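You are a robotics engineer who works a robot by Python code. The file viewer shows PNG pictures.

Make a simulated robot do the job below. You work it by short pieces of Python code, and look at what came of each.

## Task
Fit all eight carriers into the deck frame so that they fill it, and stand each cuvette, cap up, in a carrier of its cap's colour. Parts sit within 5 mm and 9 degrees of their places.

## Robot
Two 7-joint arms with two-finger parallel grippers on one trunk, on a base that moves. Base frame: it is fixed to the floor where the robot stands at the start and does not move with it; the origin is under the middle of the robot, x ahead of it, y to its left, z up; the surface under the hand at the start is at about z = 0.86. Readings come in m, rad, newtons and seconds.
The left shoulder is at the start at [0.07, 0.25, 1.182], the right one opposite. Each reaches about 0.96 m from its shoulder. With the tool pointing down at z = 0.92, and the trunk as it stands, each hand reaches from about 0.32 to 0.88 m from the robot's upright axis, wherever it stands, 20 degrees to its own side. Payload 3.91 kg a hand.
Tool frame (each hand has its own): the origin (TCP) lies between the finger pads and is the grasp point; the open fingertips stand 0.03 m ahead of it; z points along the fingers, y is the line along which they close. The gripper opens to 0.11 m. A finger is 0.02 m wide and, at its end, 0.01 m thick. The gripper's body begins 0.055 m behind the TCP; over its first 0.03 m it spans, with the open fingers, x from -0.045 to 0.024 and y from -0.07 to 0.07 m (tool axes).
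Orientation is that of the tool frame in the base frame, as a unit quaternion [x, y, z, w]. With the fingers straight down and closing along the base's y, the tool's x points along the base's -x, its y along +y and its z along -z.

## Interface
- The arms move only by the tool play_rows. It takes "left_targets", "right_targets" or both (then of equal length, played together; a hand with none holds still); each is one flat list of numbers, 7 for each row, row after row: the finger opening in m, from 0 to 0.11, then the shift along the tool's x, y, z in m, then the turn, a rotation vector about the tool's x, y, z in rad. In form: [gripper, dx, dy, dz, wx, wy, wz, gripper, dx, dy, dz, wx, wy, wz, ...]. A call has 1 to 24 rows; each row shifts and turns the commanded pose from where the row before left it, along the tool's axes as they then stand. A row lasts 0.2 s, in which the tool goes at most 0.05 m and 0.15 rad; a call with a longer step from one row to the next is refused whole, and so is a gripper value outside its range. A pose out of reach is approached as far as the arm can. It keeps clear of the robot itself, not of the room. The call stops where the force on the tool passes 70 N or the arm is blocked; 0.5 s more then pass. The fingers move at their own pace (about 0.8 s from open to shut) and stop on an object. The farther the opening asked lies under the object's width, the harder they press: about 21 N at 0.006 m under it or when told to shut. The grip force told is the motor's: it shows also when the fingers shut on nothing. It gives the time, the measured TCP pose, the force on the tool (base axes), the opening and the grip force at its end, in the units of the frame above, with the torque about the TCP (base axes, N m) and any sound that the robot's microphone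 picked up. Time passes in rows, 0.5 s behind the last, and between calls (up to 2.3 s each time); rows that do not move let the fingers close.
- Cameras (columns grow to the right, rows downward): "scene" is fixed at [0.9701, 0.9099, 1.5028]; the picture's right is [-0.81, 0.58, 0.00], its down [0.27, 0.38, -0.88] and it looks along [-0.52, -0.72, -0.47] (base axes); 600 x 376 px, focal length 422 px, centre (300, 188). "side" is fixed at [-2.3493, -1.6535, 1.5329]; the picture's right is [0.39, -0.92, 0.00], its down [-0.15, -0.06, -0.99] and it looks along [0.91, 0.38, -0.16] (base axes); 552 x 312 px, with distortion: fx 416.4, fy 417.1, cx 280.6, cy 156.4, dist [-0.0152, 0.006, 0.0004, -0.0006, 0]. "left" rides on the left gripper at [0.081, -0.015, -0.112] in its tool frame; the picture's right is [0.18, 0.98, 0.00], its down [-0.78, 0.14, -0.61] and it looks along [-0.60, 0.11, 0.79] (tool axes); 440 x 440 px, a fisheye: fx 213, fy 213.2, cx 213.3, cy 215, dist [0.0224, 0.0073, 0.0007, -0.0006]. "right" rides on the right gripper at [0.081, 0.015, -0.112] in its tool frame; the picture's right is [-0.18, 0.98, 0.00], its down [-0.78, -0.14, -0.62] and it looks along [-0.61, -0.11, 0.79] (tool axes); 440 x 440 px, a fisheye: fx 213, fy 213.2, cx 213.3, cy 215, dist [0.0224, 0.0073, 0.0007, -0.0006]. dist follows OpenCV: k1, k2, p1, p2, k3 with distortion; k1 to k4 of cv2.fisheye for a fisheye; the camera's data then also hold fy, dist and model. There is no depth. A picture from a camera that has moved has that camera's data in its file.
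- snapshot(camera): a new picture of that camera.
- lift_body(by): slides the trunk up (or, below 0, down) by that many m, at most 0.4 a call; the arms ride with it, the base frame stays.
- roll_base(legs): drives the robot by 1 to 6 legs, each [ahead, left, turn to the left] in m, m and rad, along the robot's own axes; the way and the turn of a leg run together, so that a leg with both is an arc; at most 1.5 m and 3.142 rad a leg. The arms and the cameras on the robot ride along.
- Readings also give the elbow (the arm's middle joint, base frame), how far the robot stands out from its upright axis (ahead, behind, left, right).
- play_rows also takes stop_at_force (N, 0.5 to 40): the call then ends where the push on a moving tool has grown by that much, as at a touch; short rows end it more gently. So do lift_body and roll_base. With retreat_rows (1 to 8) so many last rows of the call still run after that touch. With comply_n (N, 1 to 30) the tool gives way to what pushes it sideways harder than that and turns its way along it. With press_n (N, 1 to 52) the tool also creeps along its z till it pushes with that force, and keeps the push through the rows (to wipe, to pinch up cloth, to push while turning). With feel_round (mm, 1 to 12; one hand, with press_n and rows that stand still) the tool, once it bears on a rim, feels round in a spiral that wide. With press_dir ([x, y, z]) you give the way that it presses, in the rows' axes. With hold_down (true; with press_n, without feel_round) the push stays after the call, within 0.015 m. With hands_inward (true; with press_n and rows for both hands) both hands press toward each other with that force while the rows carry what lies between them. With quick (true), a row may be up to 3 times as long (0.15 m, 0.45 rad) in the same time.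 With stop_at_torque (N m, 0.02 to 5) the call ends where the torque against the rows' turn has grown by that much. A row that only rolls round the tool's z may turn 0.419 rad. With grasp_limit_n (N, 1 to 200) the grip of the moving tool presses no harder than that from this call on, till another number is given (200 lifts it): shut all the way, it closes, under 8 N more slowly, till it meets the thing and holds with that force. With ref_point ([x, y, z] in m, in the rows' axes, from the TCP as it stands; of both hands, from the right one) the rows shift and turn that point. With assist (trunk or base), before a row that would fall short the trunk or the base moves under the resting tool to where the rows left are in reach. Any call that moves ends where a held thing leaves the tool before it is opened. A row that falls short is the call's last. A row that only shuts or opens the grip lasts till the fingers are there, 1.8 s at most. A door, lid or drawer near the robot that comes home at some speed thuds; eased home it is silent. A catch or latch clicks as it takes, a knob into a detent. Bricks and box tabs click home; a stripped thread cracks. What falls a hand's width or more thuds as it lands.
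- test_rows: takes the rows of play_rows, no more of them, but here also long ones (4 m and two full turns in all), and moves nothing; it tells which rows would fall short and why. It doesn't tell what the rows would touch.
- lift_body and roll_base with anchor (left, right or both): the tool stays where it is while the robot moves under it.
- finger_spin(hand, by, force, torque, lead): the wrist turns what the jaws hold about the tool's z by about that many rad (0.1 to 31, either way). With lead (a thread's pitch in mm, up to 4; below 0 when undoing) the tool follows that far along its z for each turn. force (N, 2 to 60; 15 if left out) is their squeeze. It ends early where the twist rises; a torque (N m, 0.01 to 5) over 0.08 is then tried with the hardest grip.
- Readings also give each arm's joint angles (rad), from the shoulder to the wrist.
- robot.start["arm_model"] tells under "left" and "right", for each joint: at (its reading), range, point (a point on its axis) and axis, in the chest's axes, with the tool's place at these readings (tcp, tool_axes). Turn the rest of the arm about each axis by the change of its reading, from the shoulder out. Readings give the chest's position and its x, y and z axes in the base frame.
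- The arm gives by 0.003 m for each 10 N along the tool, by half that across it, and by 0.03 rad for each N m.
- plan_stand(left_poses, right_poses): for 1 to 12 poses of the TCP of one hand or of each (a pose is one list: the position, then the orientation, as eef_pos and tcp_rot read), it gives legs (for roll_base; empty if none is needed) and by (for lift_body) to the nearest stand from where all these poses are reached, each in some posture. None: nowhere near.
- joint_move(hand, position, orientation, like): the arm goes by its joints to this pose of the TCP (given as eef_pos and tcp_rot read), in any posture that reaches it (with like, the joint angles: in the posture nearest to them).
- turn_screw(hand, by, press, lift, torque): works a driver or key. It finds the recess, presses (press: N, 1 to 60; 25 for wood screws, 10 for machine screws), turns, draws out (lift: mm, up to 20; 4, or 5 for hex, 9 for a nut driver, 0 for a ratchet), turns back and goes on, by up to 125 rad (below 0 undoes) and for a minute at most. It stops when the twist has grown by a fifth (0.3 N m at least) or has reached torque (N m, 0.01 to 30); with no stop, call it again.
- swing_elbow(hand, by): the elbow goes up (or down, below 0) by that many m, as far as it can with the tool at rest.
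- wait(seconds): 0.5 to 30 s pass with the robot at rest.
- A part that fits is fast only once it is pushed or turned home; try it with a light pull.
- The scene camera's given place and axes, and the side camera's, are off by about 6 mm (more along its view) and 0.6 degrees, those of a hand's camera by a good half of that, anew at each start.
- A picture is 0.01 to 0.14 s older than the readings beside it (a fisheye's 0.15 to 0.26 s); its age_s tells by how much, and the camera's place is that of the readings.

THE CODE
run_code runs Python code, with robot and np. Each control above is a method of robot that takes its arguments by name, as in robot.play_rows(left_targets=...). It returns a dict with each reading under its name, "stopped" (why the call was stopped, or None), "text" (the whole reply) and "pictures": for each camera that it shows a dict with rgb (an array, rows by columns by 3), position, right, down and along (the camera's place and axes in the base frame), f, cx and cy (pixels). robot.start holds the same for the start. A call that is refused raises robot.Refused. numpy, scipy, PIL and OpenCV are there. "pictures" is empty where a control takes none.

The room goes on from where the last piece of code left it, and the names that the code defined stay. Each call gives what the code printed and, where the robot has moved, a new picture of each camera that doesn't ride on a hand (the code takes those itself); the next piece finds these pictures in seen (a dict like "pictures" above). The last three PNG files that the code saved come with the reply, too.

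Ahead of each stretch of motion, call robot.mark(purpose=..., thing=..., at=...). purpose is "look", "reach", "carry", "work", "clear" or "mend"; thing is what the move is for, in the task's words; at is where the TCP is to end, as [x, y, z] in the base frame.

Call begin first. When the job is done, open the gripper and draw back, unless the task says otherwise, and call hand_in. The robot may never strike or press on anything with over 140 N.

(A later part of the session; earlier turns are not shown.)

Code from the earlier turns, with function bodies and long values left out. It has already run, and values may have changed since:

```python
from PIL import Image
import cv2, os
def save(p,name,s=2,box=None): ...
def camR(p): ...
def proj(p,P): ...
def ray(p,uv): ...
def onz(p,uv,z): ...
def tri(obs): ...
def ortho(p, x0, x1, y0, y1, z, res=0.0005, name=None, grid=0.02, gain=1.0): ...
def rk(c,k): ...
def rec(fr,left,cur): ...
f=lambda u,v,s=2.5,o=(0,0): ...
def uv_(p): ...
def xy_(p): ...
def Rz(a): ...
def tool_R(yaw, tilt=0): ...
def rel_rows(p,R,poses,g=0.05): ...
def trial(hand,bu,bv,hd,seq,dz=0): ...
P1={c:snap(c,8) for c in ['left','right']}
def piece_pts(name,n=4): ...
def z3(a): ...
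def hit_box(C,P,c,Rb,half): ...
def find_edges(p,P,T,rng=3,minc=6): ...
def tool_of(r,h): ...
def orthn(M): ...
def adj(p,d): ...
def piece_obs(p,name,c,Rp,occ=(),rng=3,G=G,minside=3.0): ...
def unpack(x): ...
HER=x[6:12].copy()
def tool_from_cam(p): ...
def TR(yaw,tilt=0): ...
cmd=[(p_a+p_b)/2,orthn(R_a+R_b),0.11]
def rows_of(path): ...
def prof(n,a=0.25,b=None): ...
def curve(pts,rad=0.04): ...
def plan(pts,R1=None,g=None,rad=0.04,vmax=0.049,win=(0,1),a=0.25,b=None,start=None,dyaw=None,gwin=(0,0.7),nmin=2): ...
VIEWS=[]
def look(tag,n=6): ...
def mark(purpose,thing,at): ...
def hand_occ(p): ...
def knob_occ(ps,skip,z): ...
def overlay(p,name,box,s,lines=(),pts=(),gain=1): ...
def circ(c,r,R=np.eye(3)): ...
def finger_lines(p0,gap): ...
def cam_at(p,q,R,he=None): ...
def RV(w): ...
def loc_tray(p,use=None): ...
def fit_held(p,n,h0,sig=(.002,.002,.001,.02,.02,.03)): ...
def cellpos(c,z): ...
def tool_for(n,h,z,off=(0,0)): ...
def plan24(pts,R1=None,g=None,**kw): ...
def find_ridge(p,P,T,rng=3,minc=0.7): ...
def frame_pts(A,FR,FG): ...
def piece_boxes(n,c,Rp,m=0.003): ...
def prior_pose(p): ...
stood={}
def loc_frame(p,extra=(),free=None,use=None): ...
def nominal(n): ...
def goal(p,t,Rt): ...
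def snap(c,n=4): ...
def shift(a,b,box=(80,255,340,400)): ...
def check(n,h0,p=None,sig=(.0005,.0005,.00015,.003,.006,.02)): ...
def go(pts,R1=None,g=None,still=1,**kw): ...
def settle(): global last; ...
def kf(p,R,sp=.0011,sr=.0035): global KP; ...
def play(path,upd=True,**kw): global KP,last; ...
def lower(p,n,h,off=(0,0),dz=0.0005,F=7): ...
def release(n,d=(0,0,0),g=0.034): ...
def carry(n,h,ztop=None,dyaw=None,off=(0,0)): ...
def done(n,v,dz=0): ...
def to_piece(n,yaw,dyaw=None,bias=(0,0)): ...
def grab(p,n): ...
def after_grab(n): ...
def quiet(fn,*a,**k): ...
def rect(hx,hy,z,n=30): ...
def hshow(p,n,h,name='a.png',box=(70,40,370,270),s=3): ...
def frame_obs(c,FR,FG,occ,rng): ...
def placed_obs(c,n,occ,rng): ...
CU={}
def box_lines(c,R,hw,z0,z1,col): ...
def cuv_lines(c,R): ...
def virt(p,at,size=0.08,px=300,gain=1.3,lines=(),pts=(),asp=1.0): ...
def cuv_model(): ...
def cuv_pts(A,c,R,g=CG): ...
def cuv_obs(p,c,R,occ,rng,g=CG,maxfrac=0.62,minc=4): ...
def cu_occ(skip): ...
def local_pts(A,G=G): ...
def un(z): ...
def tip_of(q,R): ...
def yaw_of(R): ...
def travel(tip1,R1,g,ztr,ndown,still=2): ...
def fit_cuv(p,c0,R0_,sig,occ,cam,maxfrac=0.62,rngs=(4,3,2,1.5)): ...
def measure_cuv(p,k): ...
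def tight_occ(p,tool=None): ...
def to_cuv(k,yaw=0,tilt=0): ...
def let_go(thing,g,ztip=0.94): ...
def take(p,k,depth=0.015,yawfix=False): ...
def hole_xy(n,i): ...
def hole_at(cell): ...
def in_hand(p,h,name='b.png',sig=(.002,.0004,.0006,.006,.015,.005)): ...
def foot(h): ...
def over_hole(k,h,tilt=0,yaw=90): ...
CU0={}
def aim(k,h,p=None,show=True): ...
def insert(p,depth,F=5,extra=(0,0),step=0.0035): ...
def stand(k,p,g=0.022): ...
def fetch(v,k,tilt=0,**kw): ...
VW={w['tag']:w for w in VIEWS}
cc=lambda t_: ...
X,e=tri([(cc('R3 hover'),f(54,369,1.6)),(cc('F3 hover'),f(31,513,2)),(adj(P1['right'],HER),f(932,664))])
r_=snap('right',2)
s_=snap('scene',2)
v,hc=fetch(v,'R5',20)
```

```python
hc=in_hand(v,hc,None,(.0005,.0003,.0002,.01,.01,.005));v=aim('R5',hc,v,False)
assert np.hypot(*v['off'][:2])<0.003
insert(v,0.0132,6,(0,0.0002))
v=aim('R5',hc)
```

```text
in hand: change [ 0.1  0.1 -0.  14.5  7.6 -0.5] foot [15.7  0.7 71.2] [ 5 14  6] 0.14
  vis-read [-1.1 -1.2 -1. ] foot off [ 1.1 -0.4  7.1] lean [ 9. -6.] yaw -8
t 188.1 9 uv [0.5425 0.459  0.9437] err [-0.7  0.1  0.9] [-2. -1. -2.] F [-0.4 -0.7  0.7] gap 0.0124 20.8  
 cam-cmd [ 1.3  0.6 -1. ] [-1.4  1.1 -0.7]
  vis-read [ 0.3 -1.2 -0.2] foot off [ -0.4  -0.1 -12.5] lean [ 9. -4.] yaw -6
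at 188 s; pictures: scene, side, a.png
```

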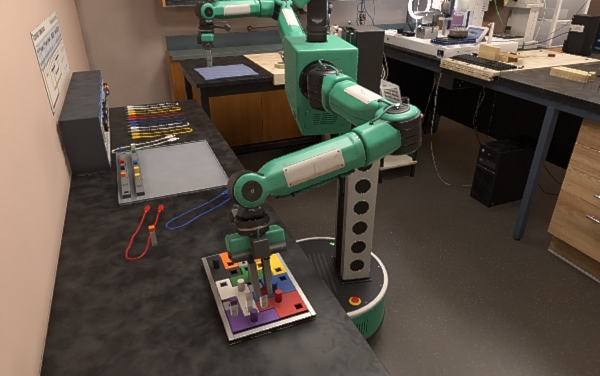

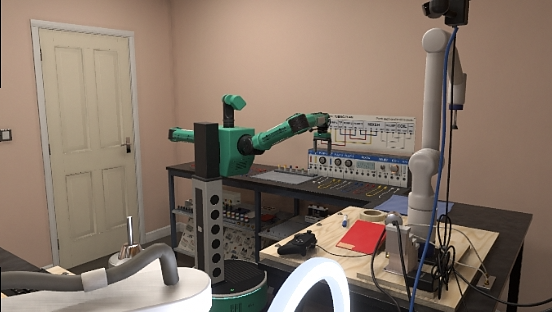

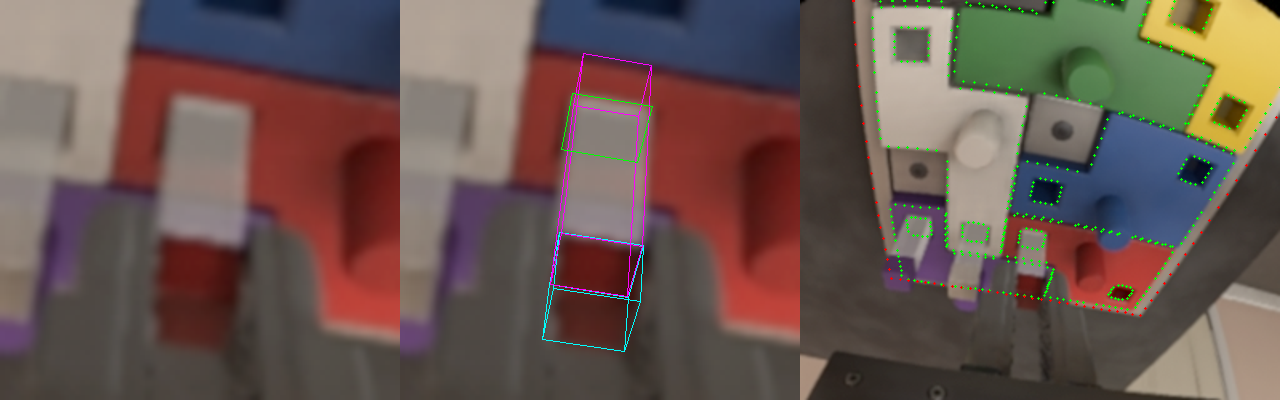

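```python
def cycle(k,tilt=0,yaw=0,**kw):
    global v,hc
    v=to_cuv(k,yaw,tilt)
    assert np.linalg.norm((v['cap']-CU[k]['p'])[:2])<0.004
    v,hc=fetch(v,k,tilt,**kw)
    h2=in_hand(v,hc,None,(.0005,.0003,.0002,.01,.01,.005))
    assert np.linalg.norm(foot(h2)-foot(hc))<0.0012
    hc=((hc[0]+2*h2[0])/3,orthn(hc[1]+2*h2[1]));v=aim(k,hc,v);a=np.array(Image.open('a.png'))
    assert np.hypot(*v['off'][:2])<0.004 and np.linalg.norm(v['q']-prior_pose(v)[0])<0.0035
    insert(v,0.0134,6,(0,0.0002))
    v=aim(k,hc);b=np.array(Image.open('a.png'))
    im=np.concatenate([a[:,400:800],b[:,:400],b[:,800:]],1);Image.fromarray(im).save('a.png')
    os.remove('b.png');os.remove('c.png')
stand('R5',v,0.0185)
cycle('R2',18)
```

```text
t 189.5 4 uv [0.5427 0.4571 0.9721] err [-0.3 -1.8  0.4] [-2. -1. -1.] F [0.2 0.  0.9] gap 0.0187 0.1  
t 195.1 24 uv [ 0.7785 -0.3479  0.964 ] err [ 0.2  0.8 -2.1] [8. 2. 4.] F [ 0.2 -0.   0. ] gap 0.0313 0.1  
 cam-cmd [ 0.7  1.8 -0.7] [4.5 2.1 2.7]
   R2 seen off [-0.7  1.9  0.1] yaw -0.3 [18  9  0] 0.14
   F2 seen off [0.2 1.9 0. ] yaw 0.1 [18 10  0] 0.11
   R1 seen off [-0.4  1.4 -0.3] yaw 0.7 [17 10  0] 0.18
  cap - tip [ -1.5  -0.1 -11.6]
t 196.7 5 uv [ 0.779  -0.3479  0.9382] err [-1.1  0.6  0.4] [ 1. -6. -0.] F [-0.1 -0.4 -0.2] gap 0.0126 20.4  
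t 198.0 4 uv [ 0.7808 -0.3479  1.0086] err [ 1.   0.4 -1.4] [ 3. -6.  0.] F [ 1.   0.2 -0.4] gap 0.0126 21.1  
 cam-cmd [-0.4  0.5 -0.8] [ 2.1 -2.9  1.9]
  in hand: change [-1.3 -0.2  0.3  4.1 -4.7 -3.3] foot [13.2 -0.7 70.3] [ 5 13  6] 0.16
t 203.5 23 uv [0.4792 0.4939 0.9603] err [ 1.3  2.8 -1.6] [ 0.  0. -1.] F [ 0.4 -1.1 -0.8] gap 0.0126 21.3  
 cam-cmd [0.6 1.7 0.1] [ 0.5  0.9 -0.9]
  vis-read [-0.2 -2.2 -0.8] foot off [1.6 1.3 6.7] lean [-12.  -7.] yaw 4
  in hand: change [-0.   0.   0.   0.4  4.2 -1.3] foot [13.4 -0.8 70.2] [ 5 13  6] 0.14
  vis-read [-0.2 -2.2 -0.8] foot off [1.6 1.2 6.7] lean [-13.  -4.] yaw 4
t 206.0 9 uv [0.4774 0.4904 0.9428] err [-0.1 -0.6  1.9] [1. 1. 0.] F [0.4 0.2 0.1] gap 0.0126 20.6  
 cam-cmd [ 1.5 -0.3 -2.2] [-0.9  0.3 -1.8]
  vis-read [-1.  -0.7  0.8] foot off [ -0.2  -0.8 -12.3] lean [-13.  -3.] yaw 4
at 206 s; pictures: scene, side, a.png
```

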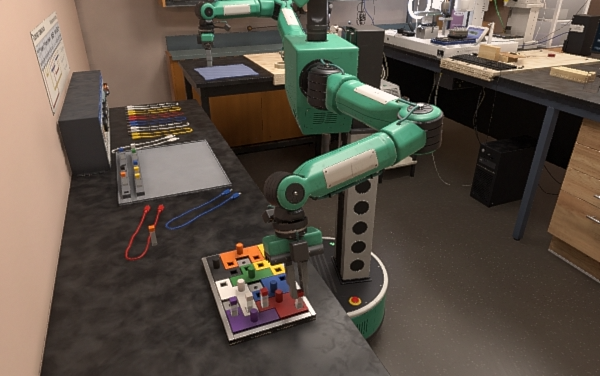

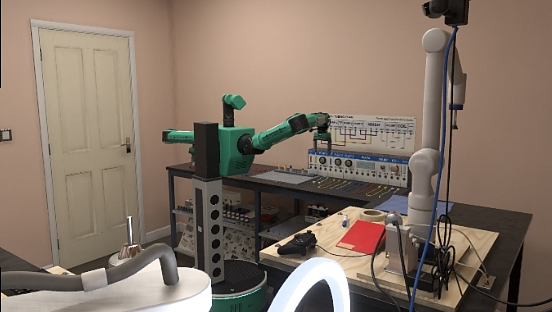

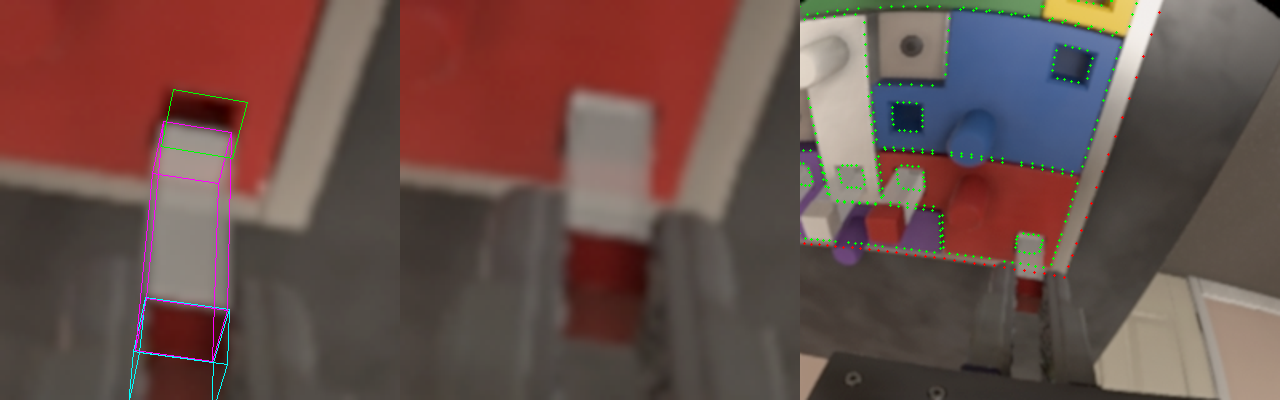

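```python
stand('R2',v,0.022)
cycle('F2',0)
```

```text
t 207.9 4 uv [0.4783 0.4903 0.9717] err [ 0.8 -0.6 -0.4] [-2.  0. -3.] F [-1.   0.8  0.4] gap 0.0217 0.1  
t 213.4 24 uv [ 0.7455 -0.3184  0.9682] err [-1.   2.5  0.5] [-3.  6. -1.] F [-0.  -0.  -0.1] gap 0.0318 0.2  
 cam-cmd [-0.4  1.1 -0.6] [-0.   1.7  1.9]
   F2 seen off [ 0.1  1.4 -0. ] yaw 1.1 [18  6  0] 0.15
   R1 seen off [-8.8 -1.4 -0. ] yaw -1.2 [5 5 0] 0.15
   F1 seen off [0.2 1.1 0.1] yaw 0.9 [18 10  0] 0.22
  cap - tip [  1.   -0.5 -14. ]
t 214.8 5 uv [ 0.747  -0.3199  0.94  ] err [-0.2  1.   0.9] [ 2.  7. -1.] F [0.  0.2 0.2] gap 0.0123 20.9  
t 216.1 4 uv [ 0.7464 -0.3215  1.0129] err [-0.7 -1.   1.6] [ 2.  1. -1.] F [-0.7 -0.3  0. ] gap 0.0123 20.8  
 cam-cmd [ 1.2 -0.5  0.3] [-0.2  2.1  0.2]
  in hand: change [  1.5  -0.3   0.1  17.2 -10.1  -0.8] foot [ 0.8 -1.2 72.8] [ 5 10  6] 0.18
t 221.5 24 uv [0.5419 0.4359 0.9621] err [ 0.  -0.9 -1.7] [-3.  2.  2.] F [-0.  -0.1 -0. ] gap 0.0123 20.7  
 cam-cmd [ 0.   0.  -1.5] [-1.8  2.2  1.8]
  vis-read [ 0.6  1.9 -0. ] foot off [0.2 2.4 6.1] lean [-10. -10.] yaw 7
  in hand: change [ 0.1  0.3 -0.   8.8  4.4  1.7] foot [ 1.1 -1.4 72.8] [5 9 6] 0.16
  vis-read [ 0.6  1.9 -0. ] foot off [0.3 2.2 6.1] lean [-16.  -7.] yaw 7
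t 223.0 9 uv [0.5413 0.4358 0.9548] err [-0.1  1.2 11.6] [-3.  3.  1.] F [ 0.5  1.5 -0.2] gap 0.0123 20.8 stopped in row 5 (left hand): the force on the tool changed by as much 
 cam-cmd [ 0.6 -0.8 -1.3] [2.3 0.6 2.8]
  vis-read [ 0.2 -0.8  0.7] foot off [ 0.9 -1.  -0.8] lean [-15.  -8.] yaw 9
at 223 s; pictures: scene, side, a.png
```

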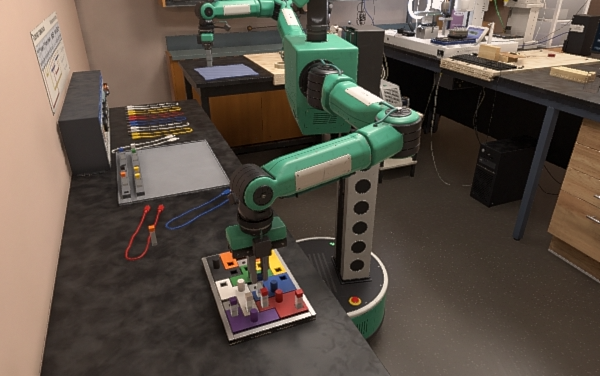

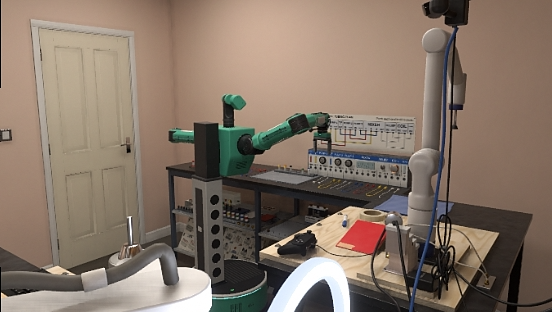

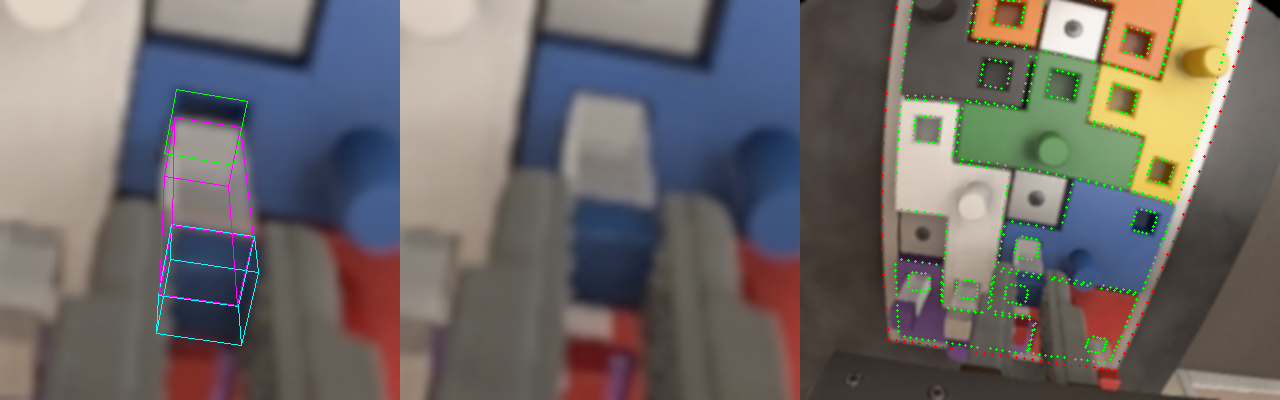

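```python
def insert(p,depth,F=5,extra=(0,0),step=0.0035):
    t=cmd[0]-xy_(p['off'])+np.r_[xy_(extra),-depth];H=cmd[0][2]-t[2]
    hs=[H-0.001,H-0.004] if p['off'][2]>0.003 else [H,H-0.001,H-0.003]
    while hs[-1]>step*1.3: hs.append(hs[-1]-step)
    hs+=[hs[-1]*.3,0,0]
    return play([(t+[0,0,z],cmd[1],0.0) for z in hs],stop_at_force=F)
in_hand(v,hc,None,(.0005,.0003,.0002,.01,.01,.005))
insert(v,0.0134,8,(0,0))
v=aim('F2',hc)
```

```text
in hand: change [  0.2   0.3   0.    0.4 -21.6   0.8] foot [ 0.  -1.  72.8] [5 8 6] 0.18
t 224.8 8 uv [0.539  0.4351 0.943 ] err [-1.4 -1.7  0.8] [-2. -1.  0.] F [0.1 0.1 1.1] gap 0.0123 21.0  
 cam-cmd [ 1.7 -1.  -0.4] [-0.5  1.   0.3]
  vis-read [ 0.3 -0.2  0.6] foot off [  0.1  -0.9 -12.3] lean [-15.  -5.] yaw 7
at 225 s; pictures: scene, side, a.png
```

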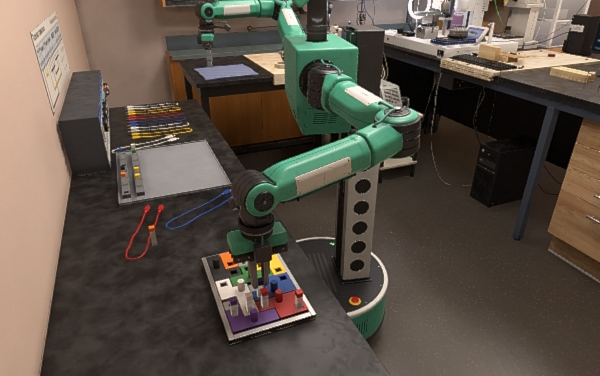

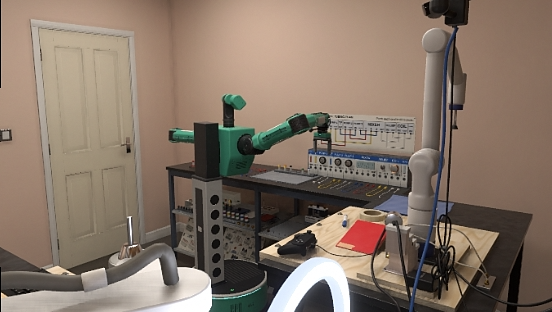

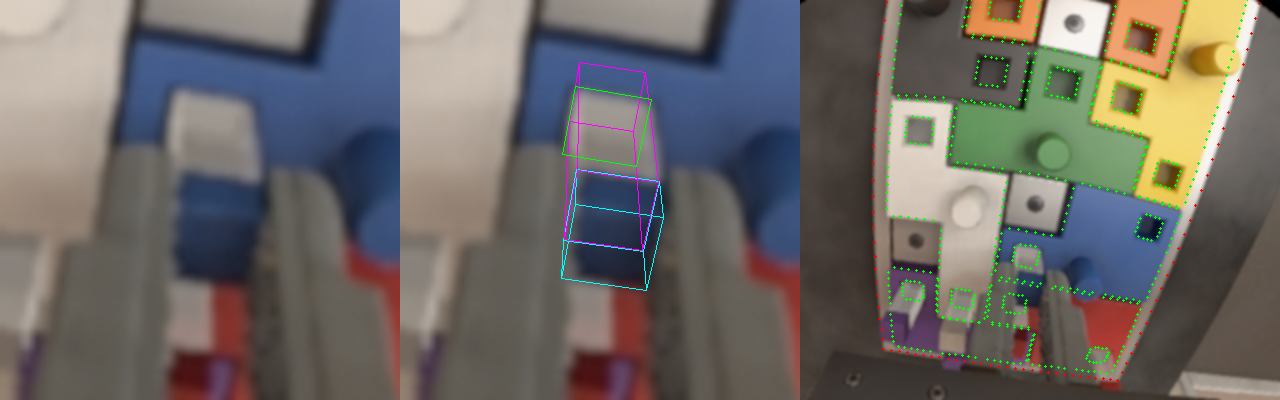

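```python
def cycle(k,tilt=0,yaw=0,**kw):
    global v,hc
    v=to_cuv(k,yaw,tilt)
    assert np.linalg.norm((v['cap']-CU[k]['p'])[:2])<0.004
    second(k,tilt,**kw)
def second(k,tilt=0,**kw):
    global v,hc
    v,hc=fetch(v,k,tilt,**kw)
    h2=in_hand(v,hc,None,(.0005,.0003,.0002,.01,.01,.005))
    assert np.linalg.norm(foot(h2)-foot(hc))<0.0012
    hc=((hc[0]+2*h2[0])/3,orthn(hc[1]+2*h2[1]));v=aim(k,hc,v);a=np.array(Image.open('a.png'))
    assert np.hypot(*v['off'][:2])<0.004 and np.linalg.norm(v['q']-prior_pose(v)[0])<0.0035
    insert(v,0.0134,8,(0,0.0005))
    v=aim(k,hc);b=np.array(Image.open('a.png'))
    im=np.concatenate([a[:,400:800],b[:,:400],b[:,800:]],1);Image.fromarray(im).save('a.png')
    os.remove('b.png');os.remove('c.png')
BIAS=xy_([0.0003,-0.0003,-0.0005])
stand('F2',v,0.0185)
cycle('R4',20)
```

```text
t 226.3 4 uv [0.5397 0.436  0.9746] err [-0.   0.2  0.9] [0. 1. 0.] F [-0.   0.1 -0.1] gap 0.0187 0.0  
t 232.1 24 uv [ 0.7744 -0.461   0.9617] err [-1.2 -0.1 -4. ] [ 1. -3.  2.] F [-0.   0.1 -0. ] gap 0.0316 0.1  
 cam-cmd [ 0.1  1.  -0.1] [-1.9 -4.2  4.1]
   R4 seen off [0.7 1.2 0. ] yaw -0.1 [18  9  0] 0.13
   F5 seen off [0.2 1.3 0.4] yaw 0.0 [18  8  0] 0.29
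   F4 seen off [0.4 0.9 0. ] yaw -0.5 [18 10  0] 0.16
  cap - tip [  1.4   0.5 -10.8]
t 233.6 5 uv [ 0.7798 -0.4617  0.9365] err [ 0.2 -1.2 -0.5] [ 1. -2. -1.] F [-0.1 -0.   0.1] gap 0.0125 21.3  
t 234.9 4 uv [ 0.7812 -0.4615  1.0121] err [ 1.6 -0.6  3.3] [ 1. -2. -1.] F [-0.6  0.1 -0.1] gap 0.0125 21.2  
 cam-cmd [2.3 0.2 1.6] [ 2.  -0.9 -1.3]
  in hand: change [ -0.3   0.    1.1 -10.6 -18.4  -3.4] foot [15.3  0.5 70.6] [ 5 13  6] 0.29
t 240.8 24 uv [0.4818 0.3945 0.9632] err [2.8 0.7 0.6] [-4. -1. -1.] F [ 0.8 -0.   0.1] gap 0.0125 20.4  
 cam-cmd [ 2.  -0.7 -0.3] [-5.2 -0.2  3.6]
  vis-read [-0.4 -0.8 -0.2] foot off [ 3.3 -0.7  8.3] lean [ 8. -8.] yaw 4
  in hand: change [ 0.1  0.  -0.   3.   6.4 -0.3] foot [15.7  0.4 70.5] [ 5 14  6] 0.12
  vis-read [-0.4 -0.8 -0.2] foot off [ 3.4 -1.   8.3] lean [ 6. -4.] yaw 4
t 243.2 9 uv [0.4773 0.3952 0.9404] err [ 0.  -0.6 -0.7] [-4. -1.  1.] F [-0.1 -0.8 -0.1] gap 0.0125 20.8  
 cam-cmd [ 0.3  0.1 -0.9] [-1.5 -2.4  3.3]
  vis-read [ 0.1 -1.8  0.9] foot off [ -0.8  -0.  -13.3] lean [ 5. -5.] yaw 8
at 243 s; pictures: scene, side, a.png
```

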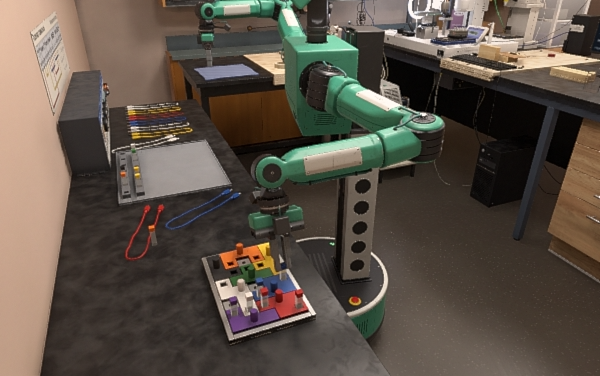

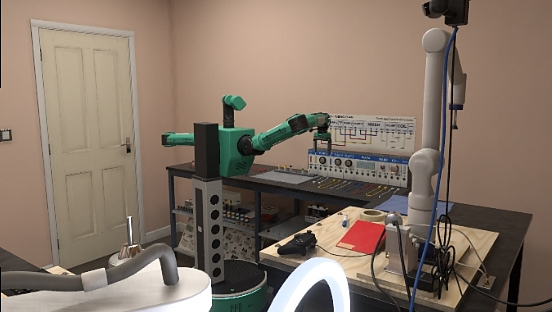

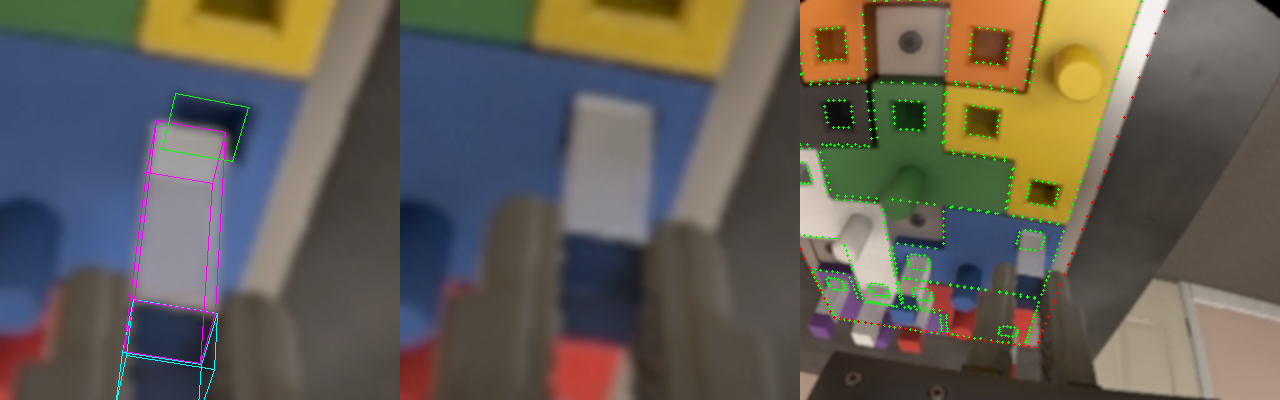

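```python
stand('R4',v,0.022)
cycle('F5',0)
```

```text
t 244.7 4 uv [0.4758 0.3932 0.9721] err [-1.4 -2.3  0.4] [-3. -1.  1.] F [-0.5  0.5 -0.1] gap 0.0217 0.0  
t 250.4 24 uv [ 0.7447 -0.4872  0.9671] err [-0.9  1.2 -0.6] [ 2. -2. -5.] F [-0.  -0.1 -0.1] gap 0.0315 0.0  
 cam-cmd [-0.8  1.7 -1.1] [-0.4 -0.6 -2.3]
   F5 seen off [0.3 1.8 0.2] yaw 0.6 [18  8  0] 0.38
   F4 seen off [0.3 1.7 0. ] yaw 0.2 [18 10  0] 0.18
  cap - tip [  1.6   0.1 -12.6]
t 251.8 5 uv [ 0.7467 -0.4886  0.9388] err [ 0.1 -0.4 -0.9] [ 1.  1. -4.] F [-0.1 -0.3 -0. ] gap 0.0127 21.3  
t 253.0 4 uv [ 0.7463 -0.4889  1.0128] err [-0.2 -0.6  1.5] [ 1.  0. -3.] F [-0.4 -0.2  0.1] gap 0.0127 20.5  
 cam-cmd [-0.7 -0.5 -0.2] [ 1.9 -0.1 -1.1]
  in hand: change [  0.9  -0.2  -0.1  14.8 -14.4   0.1] foot [ 0.1 -1.  72.6] [5 9 6] 0.14
t 258.7 23 uv [0.6035 0.3724 0.9624] err [-2.2 -0.  -1.2] [ 4.  2. -3.] F [ 0.6  0.  -0.9] gap 0.0127 21.1  
 cam-cmd [-0.5 -0.1 -1. ] [ 4.3  1.6 -2.9]
  vis-read [-0.  -1.1  0.4] foot off [-1.9 -1.8  7.5] lean [-13. -17.] yaw -3
  in hand: change [-0.2 -0.3  0.   5.5 41.2 -0.8] foot [ 2.2 -1.6 72.6] [ 5 10  6] 0.22
Traceback (most recent call last):
  File "code68", line 3, in <module>
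    cycle('F5',0)
    ~~~~~^^^^^^^^
  File "code67", line 6, in cycle
    second(k,tilt,**kw)
    ~~~~~~^^^^^^^^^^^^^
  File "code67", line 11, in second
    assert np.linalg.norm(foot(h2)-foot(hc))<0.0012
           ^^^^^^^^^^^^^^^^^^^^^^^^^^^^^^^^^^^^^^^^
AssertionError
at 259 s; pictures: scene, side, c.png, b.png, a.png
```

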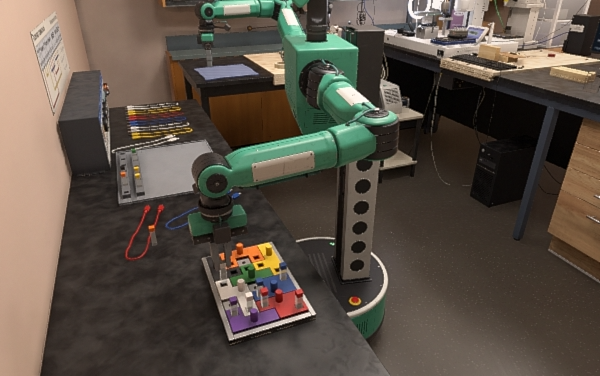

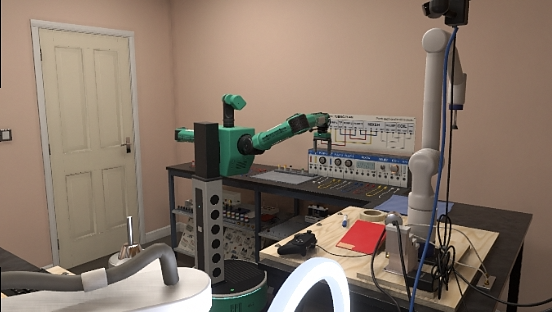

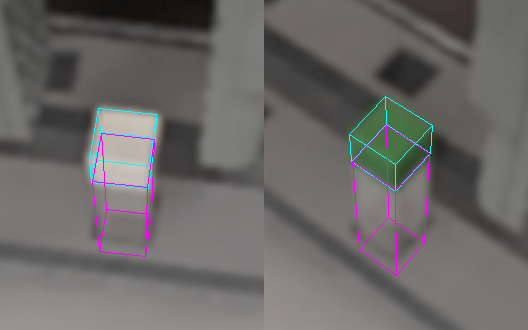

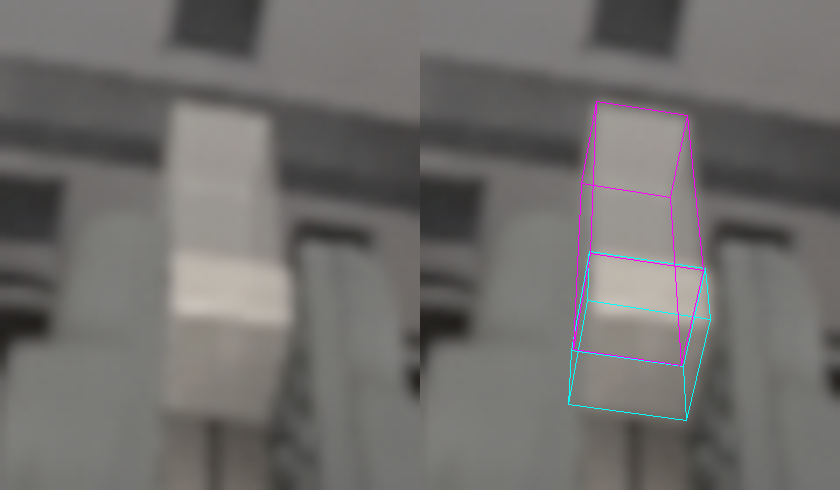

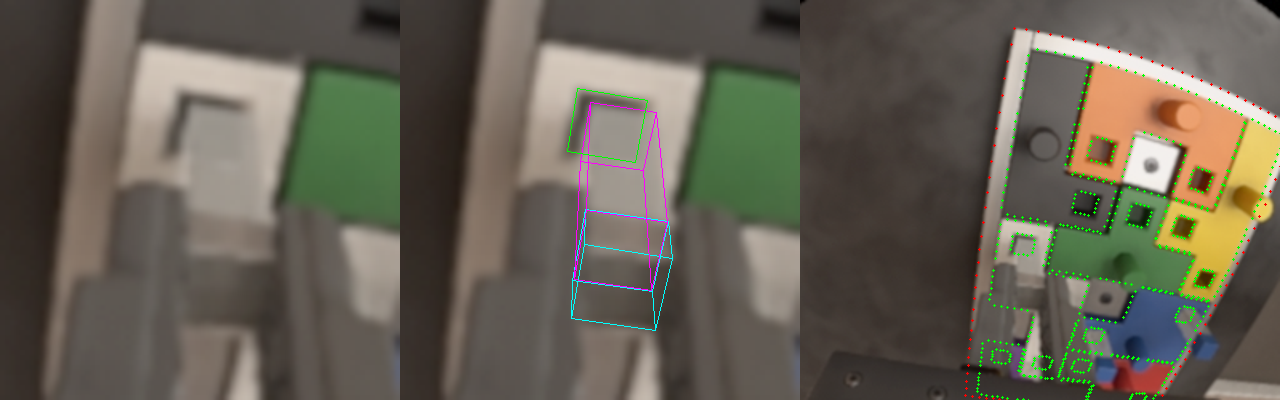

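```python
insert(v,0.0134,8,(0,0.0003))
v=aim('F5',hc)
```

```text
t 261.2 9 uv [0.6064 0.3746 0.9427] err [-0.   0.2  0.5] [ 1.  1. -3.] F [-0.1 -0.2 -0.3] gap 0.0127 20.9  
 cam-cmd [ 0.1 -0.8  1.2] [ 1.5  1.7 -1.3]
  vis-read [-0.2  0.1  0.6] foot off [  0.2   0.8 -11.1] lean [-13. -14.] yaw -6
at 261 s; pictures: scene, side, a.png
```

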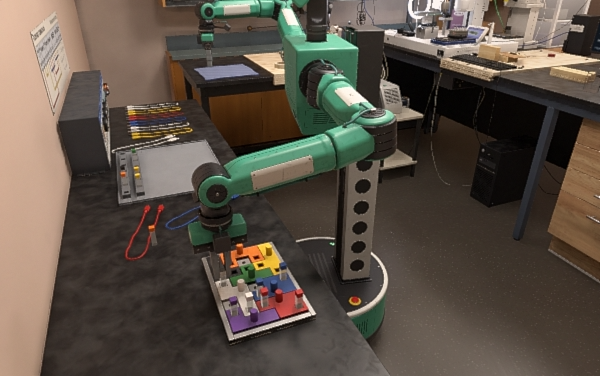

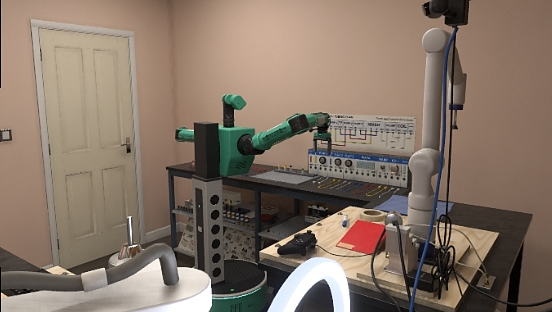

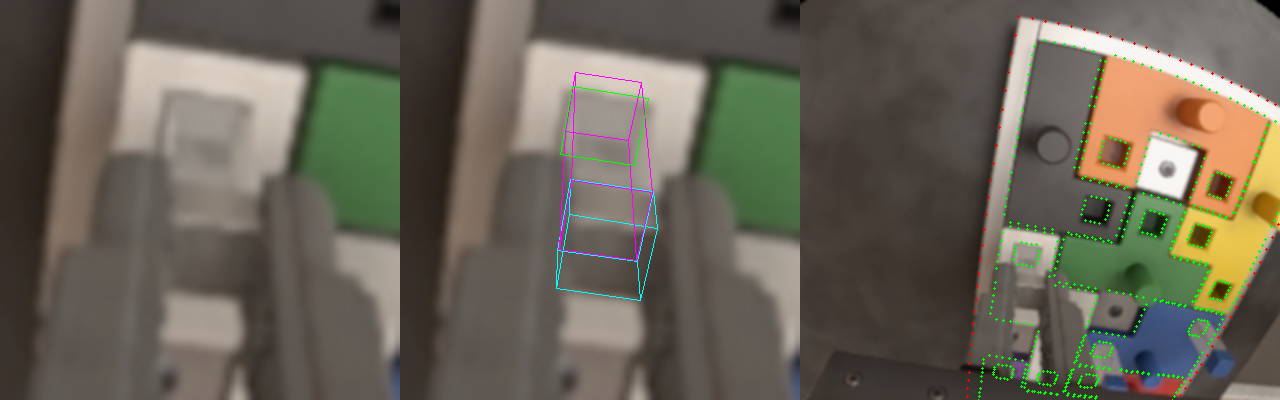

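```python
def stand(k,p,g=0.022):
    stood[k]=p['hole'].copy();d=0.013+p['off'][2]
    assert d<0.003
    if d>0.0012: play([(cmd[0]-[0,0,d],cmd[1],0.0)])
    let_go(CU0[k]['col']+'-capped cuvette',g)
stand('F5',v,0.022)
cycle('F1',0)
```

```text
t 261.8 1 uv [0.6061 0.3736 0.9418] err [-0.4 -0.9  1.3] [ 3.  4. -3.] F [0.1 0.8 2.1] gap 0.0127 20.7  
t 263.2 4 uv [0.6064 0.3734 0.9742] err [-0.  -0.9  0.5] [ 3.  3. -2.] F [ 0.6 -0.3  0.7] gap 0.0217 0.1  
t 268.3 20 uv [ 0.7478 -0.2658  0.9684] err [ 1.3 -1.   0.7] [ 0. -2.  3.] F [-0.1  0.2 -0.2] gap 0.0314 0.0  
 cam-cmd [1.5 0.4 0.4] [-0.1 -2.6  3.7]
   F1 seen off [0.5 0.3 0.1] yaw 0.4 [18  8  0] 0.25
   R0 seen off [0.4 0.1 0. ] yaw -0.1 [7 5 0] 0.06
   R1 seen off [0. 0. 0.] yaw 0.0 [0 0 0] 0.0
  cap - tip [ -1.6   0.4 -14.6]
t 269.8 5 uv [ 0.7468 -0.2637  0.9384] err [ 1.1  0.9 -0.1] [0. 1. 2.] F [-0.2 -0.3 -0.2] gap 0.0126 20.7  
t 271.1 4 uv [ 0.7464 -0.2648  1.0105] err [ 0.3 -0.5  0.1] [2. 1. 1.] F [ 0.3  0.3 -1. ] gap 0.0126 21.5  
 cam-cmd [0.7 0.4 0.8] [1.  0.3 2.6]
  in hand: change [ 0.3 -0.1 -0.1  7.1 -4.9 -0.1] foot [ 0.1 -0.5 72.6] [5 8 6] 0.13
t 276.3 23 uv [0.4785 0.3704 0.9623] err [ 1.4 -1.  -1.3] [-1. -2.  2.] F [-0.  -0.1 -0.1] gap 0.0125 20.4  
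 cam-cmd [ 0.6 -1.2 -0.9] [ 0.8 -0.3  2.6]
  vis-read [-0.8  1.8  0.3] foot off [0.2 0.6 7.2] lean [-8. -1.] yaw 10
  in hand: change [ 0.1  0.1 -0.   4.4  2.6  0.5] foot [ 0.3 -0.6 72.6] [5 8 6] 0.11
  vis-read [-0.8  1.8  0.3] foot off [0.3 0.5 7.2] lean [-10.   1.] yaw 10
t 278.6 9 uv [0.4788 0.3714 0.9415] err [ 1.5  0.2 -0.7] [-0. -1.  2.] F [ 0.2 -0.1  0.3] gap 0.0125 20.6  
 cam-cmd [-0.  -0.3 -0.4] [-0.6 -0.7 -0.3]
  vis-read [-0.7  0.5 -0. ] foot off [  0.2   0.  -13.6] lean [-11.   2.] yaw 8
at 279 s; pictures: scene, side, a.png
```

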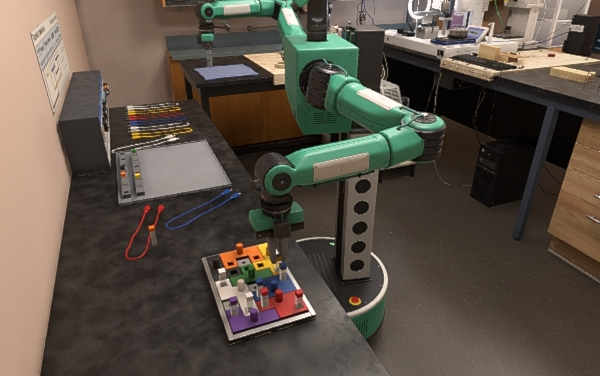

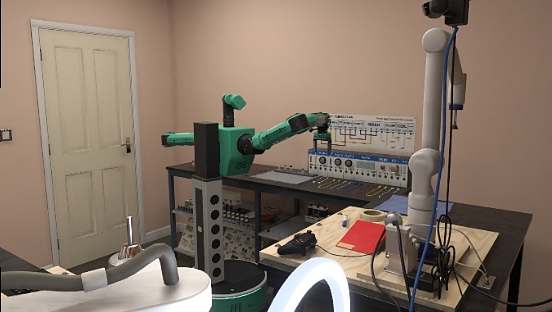

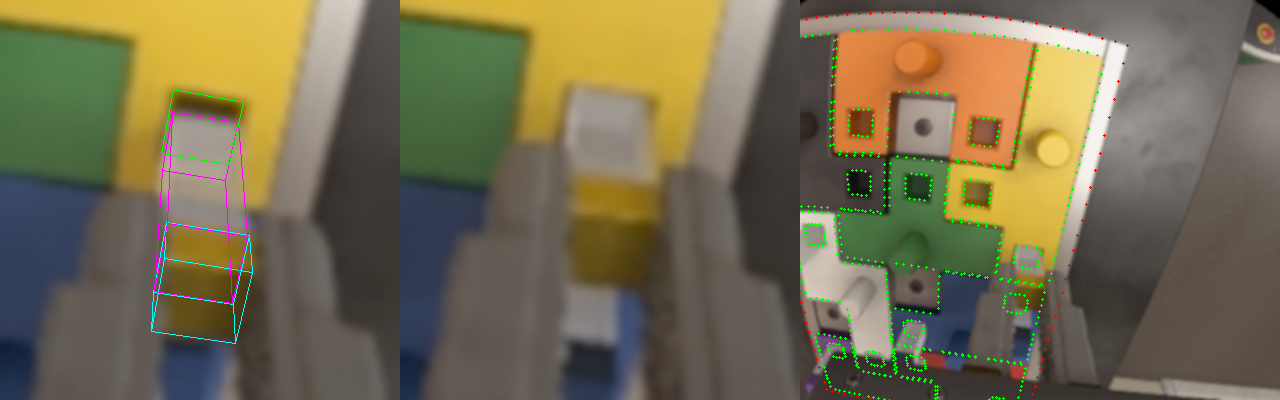

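```python
stand('F1',v,0.021)
cycle('F4',0)
```

```text
t 280.0 4 uv [0.4772 0.3723 0.974 ] err [-0.7  0.9  0.3] [-0. -1.  0.] F [-0.5 -0.3  0.1] gap 0.0204 0.1  
t 285.7 24 uv [ 0.7471 -0.4316  0.9654] err [ 1.2  1.1 -2.3] [-2.  2. -1.] F [ 0.1  0.1 -0. ] gap 0.0318 0.0  
 cam-cmd [-0.4  1.2 -0.4] [-1.3 -0.3  0.7]
   F4 seen off [-0.5  0.3  0. ] yaw 0.5 [18  7  0] 0.16
  cap - tip [ -1.   -1.1 -12.1]
t 287.1 5 uv [ 0.7458 -0.4325  0.9399] err [0.1 0.9 0.6] [-1.  1. -2.] F [ 0.2 -0.   0.2] gap 0.0127 20.8  
t 288.3 4 uv [ 0.745  -0.4317  1.0114] err [-0.7  1.4 -0.1] [-1.  1. -1.] F [0.5 0.  0.4] gap 0.0127 20.3  
 cam-cmd [-0.2  1.   1.3] [-0.6 -0.1  0.1]
  in hand: change [ -0.2  -0.1  -0.2  15.9 -11.7   0.2] foot [-0.9 -0.9 72.5] [5 9 6] 0.12
t 293.9 24 uv [0.5397 0.3401 0.9639] err [-0.5  0.9  0.4] [1. 2. 0.] F [-0.1 -0.2  0.1] gap 0.0127 20.5  
 cam-cmd [0.1 0.3 0.5] [0.7 1.1 2.5]
  vis-read [0.2 0.6 0.2] foot off [-1.2  1.7  9.4] lean [-11. -12.] yaw 1
  in hand: change [ 0.2  0.3 -0.   8.1  6.3  0.8] foot [-0.4 -1.  72.5] [5 8 6] 0.24
  vis-read [0.2 0.6 0.2] foot off [-1.1  1.4  9.4] lean [-16.  -8.] yaw 1
t 296.1 10 uv [0.5403 0.3379 0.9425] err [-0.9 -0.6  1.5] [-0. -0.  2.] F [-0.2  0.8  3.4] gap 0.0127 21.2  
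 cam-cmd [ 0.4  1.1 -0.1] [0.1 0.4 2.3]
  vis-read [-0.2 -1.2  0.7] foot off [  0.1  -1.4 -12.6] lean [-18.  -9.] yaw 6
at 296 s; pictures: scene, side, a.png
```

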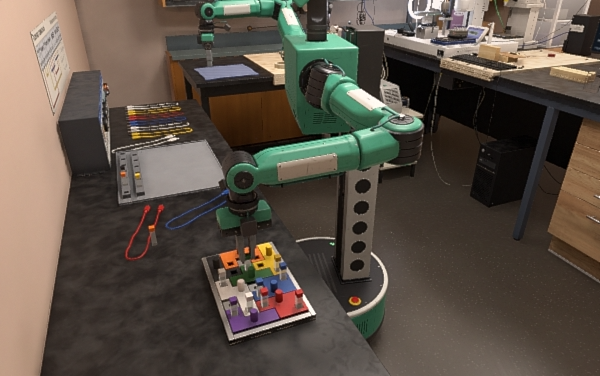

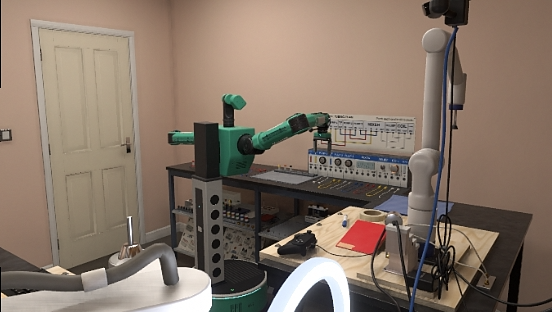

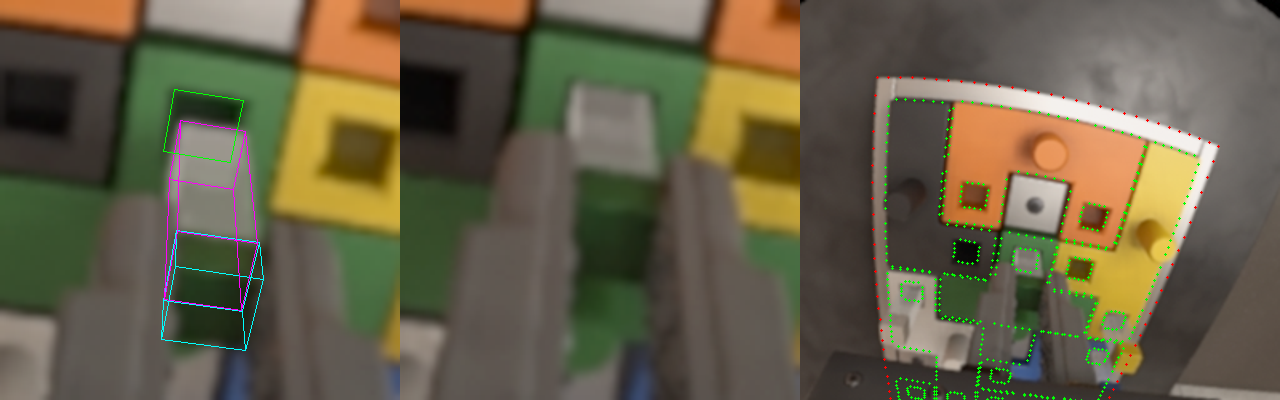

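```python
stand('F4',v,0.021)
cycle('R1',0)
```

```text
t 297.6 4 uv [0.5393 0.3379 0.974 ] err [-1.4 -0.3  0.3] [-1.  2.  1.] F [0.2 0.3 0.1] gap 0.0207 0.1  
t 302.8 21 uv [ 0.7876 -0.293   0.9673] err [-1.3 -0.1 -0.4] [ 2. -2.  1.] F [ 0.1 -0.2 -0.2] gap 0.0319 0.2  
 cam-cmd [-0.2 -0.7 -0.1] [ 2.6 -1.2  4. ]
   R1 seen off [-0.1 -0.3 -0. ] yaw 2.6 [13  5  0] 0.24
   R0 seen off [ 0.3 -0.5  0.1] yaw 0.4 [18 10  0] 0.16
   F0 seen off [ 0.4 -0.4  0.1] yaw 1.3 [18  9  0] 0.17
  cap - tip [  0.7   0.2 -13.7]
t 304.3 5 uv [ 0.7876 -0.2926  0.939 ] err [-1.4  0.2  0.3] [3. 1. 1.] F [ 0.4 -0.1  0. ] gap 0.0124 21.2  
t 305.6 4 uv [ 0.788  -0.2927  1.0122] err [-0.5  0.1  1.5] [3. 1. 1.] F [0.3 0.2 0.6] gap 0.0124 20.9  
 cam-cmd [-0.8  0.5  1.6] [ 3.2 -1.   3.6]
  in hand: change [ 0.4 -0.   0.2  0.8 -3.4 -0.3] foot [ 0.3 -0.2 72.9] [5 8 6] 0.06
t 310.6 22 uv [0.5742 0.3404 0.9628] err [-0.3 -0.2 -1.1] [-4.  1.  0.] F [ 0.4 -0.1  0.1] gap 0.0124 20.6  
 cam-cmd [ 0.4 -0.2 -1. ] [-3.4 -0.1 -0.1]
  vis-read [0.2 0.9 0.1] foot off [-0.3  0.5  7.1] lean [-2.  3.] yaw 3
  in hand: change [-0.2  0.1 -0.1  2.2  5.6  0.7] foot [ 0.4 -0.2 72.8] [5 7 6] 0.12
  vis-read [0.2 0.9 0.1] foot off [-0.3  0.5  7.1] lean [-4.  7.] yaw 3
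t 312.6 9 uv [0.5747 0.3392 0.942 ] err [ 0.  -1.2 -0.6] [-3.  1. -0.] F [0.  0.4 1.9] gap 0.0124 20.8  
 cam-cmd [ 1.4 -0.7 -0.6] [-4.   0.5  1.2]
  vis-read [-0.5 -0.2  0.4] foot off [  0.2  -1.5 -13.1] lean [-4.  8.] yaw 1
at 313 s; pictures: scene, side, a.png
```

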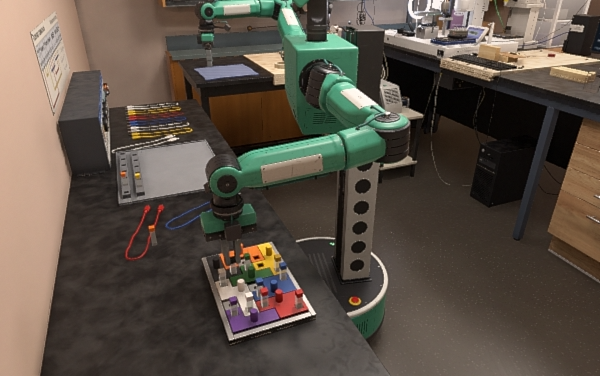

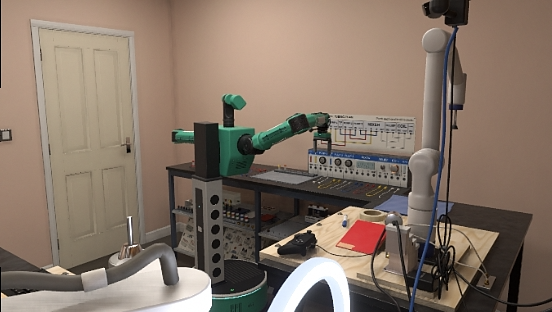

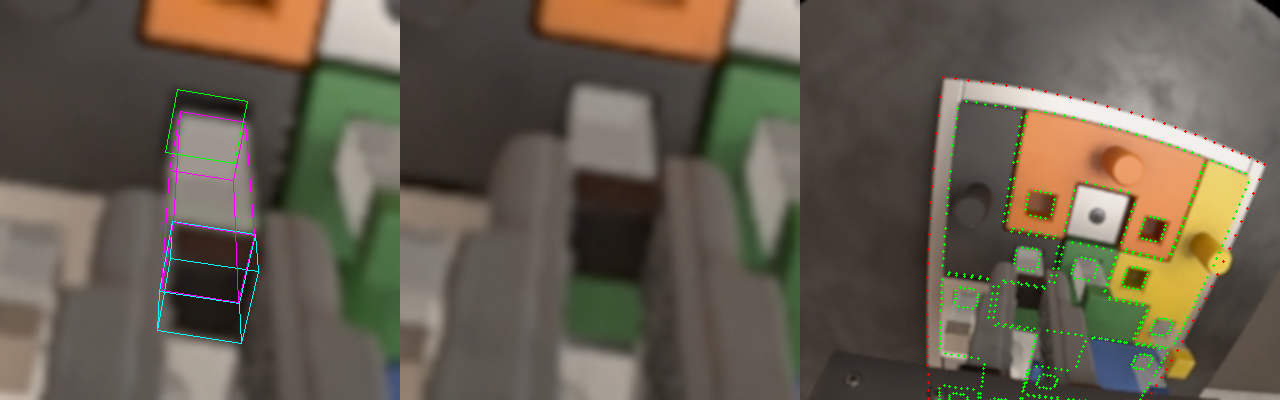

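```python
_ins=insert
def insert(p,depth,F=5,extra=(0,0),step=0.0035): return _ins(p,depth,F,(extra[0],extra[1]+(0.0004 if p['off'][2]>0.003 else 0)),step)
stand('R1',v,0.0185)
cycle('F0',0)
```

```text
t 314.2 4 uv [0.5734 0.3394 0.9727] err [-1.2 -0.7 -1. ] [-2.  1. -0.] F [0.7 0.1 0.1] gap 0.0185 0.0  
t 318.9 19 uv [ 0.7473 -0.2092  0.9686] err [ 0.5 -0.1  0.9] [ 2.  0. -1.] F [-0.1  0.1 -0. ] gap 0.0316 0.1  
 cam-cmd [1.1 0.2 0.3] [ 1.5 -0.4  2. ]
   F0 seen off [0.2 1.4 0.2] yaw -0.2 [18  9  0] 0.27
   R0 seen off [0. 0. 0.] yaw 0.0 [0 0 0] 0.0
  cap - tip [ -0.9   1.2 -14.5]
t 320.4 5 uv [ 0.7465 -0.2082  0.9385] err [ 0.5 -0.2  0. ] [ 2.  0. -1.] F [-0.1 -0.2  0. ] gap 0.0125 21.1  
t 321.6 4 uv [ 0.747  -0.2076  1.0104] err [ 0.8  0.4 -0. ] [ 2.  0. -1.] F [-0.4 -0.1  0.1] gap 0.0125 20.9  
 cam-cmd [ 0.5 -0.3 -1.2] [1.7 0.8 1.4]
  in hand: change [-0.5 -0.  -0.3 12.1 -2.3  0.3] foot [-0.6 -0.8 72.4] [5 8 6] 0.14
t 326.5 21 uv [0.5102 0.339  0.9624] err [ 1.1  0.1 -1. ] [-3. -0.  0.] F [ 0.3  0.1 -0.2] gap 0.0125 20.8  
 cam-cmd [ 1.9 -0.4 -0.3] [ 0.1 -1.1  4.4]
  vis-read [-0.8  1.2 -0.2] foot off [0.7 1.  7.4] lean [-13.   0.] yaw -4
  in hand: change [ 0.2  0.3 -0.   7.6  1.5  0.8] foot [-0.3 -0.9 72.4] [5 8 6] 0.18
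  vis-read [-0.8  1.2 -0.2] foot off [0.8 0.8 7.4] lean [-18.   1.] yaw -4
t 328.5 9 uv [0.5088 0.3401 0.9403] err [ 0.   0.9 -1.7] [-0. -1.  1.] F [1.2 1.2 0.2] gap 0.0125 21.0  
 cam-cmd [-0.4 -1.5  0.5] [ 1.4 -1.5  0.6]
  vis-read [ 0.3 -0.3  0.4] foot off [ -0.1  -0.5 -13. ] lean [-20.  -1.] yaw -1
at 329 s; pictures: scene, side, a.png
```

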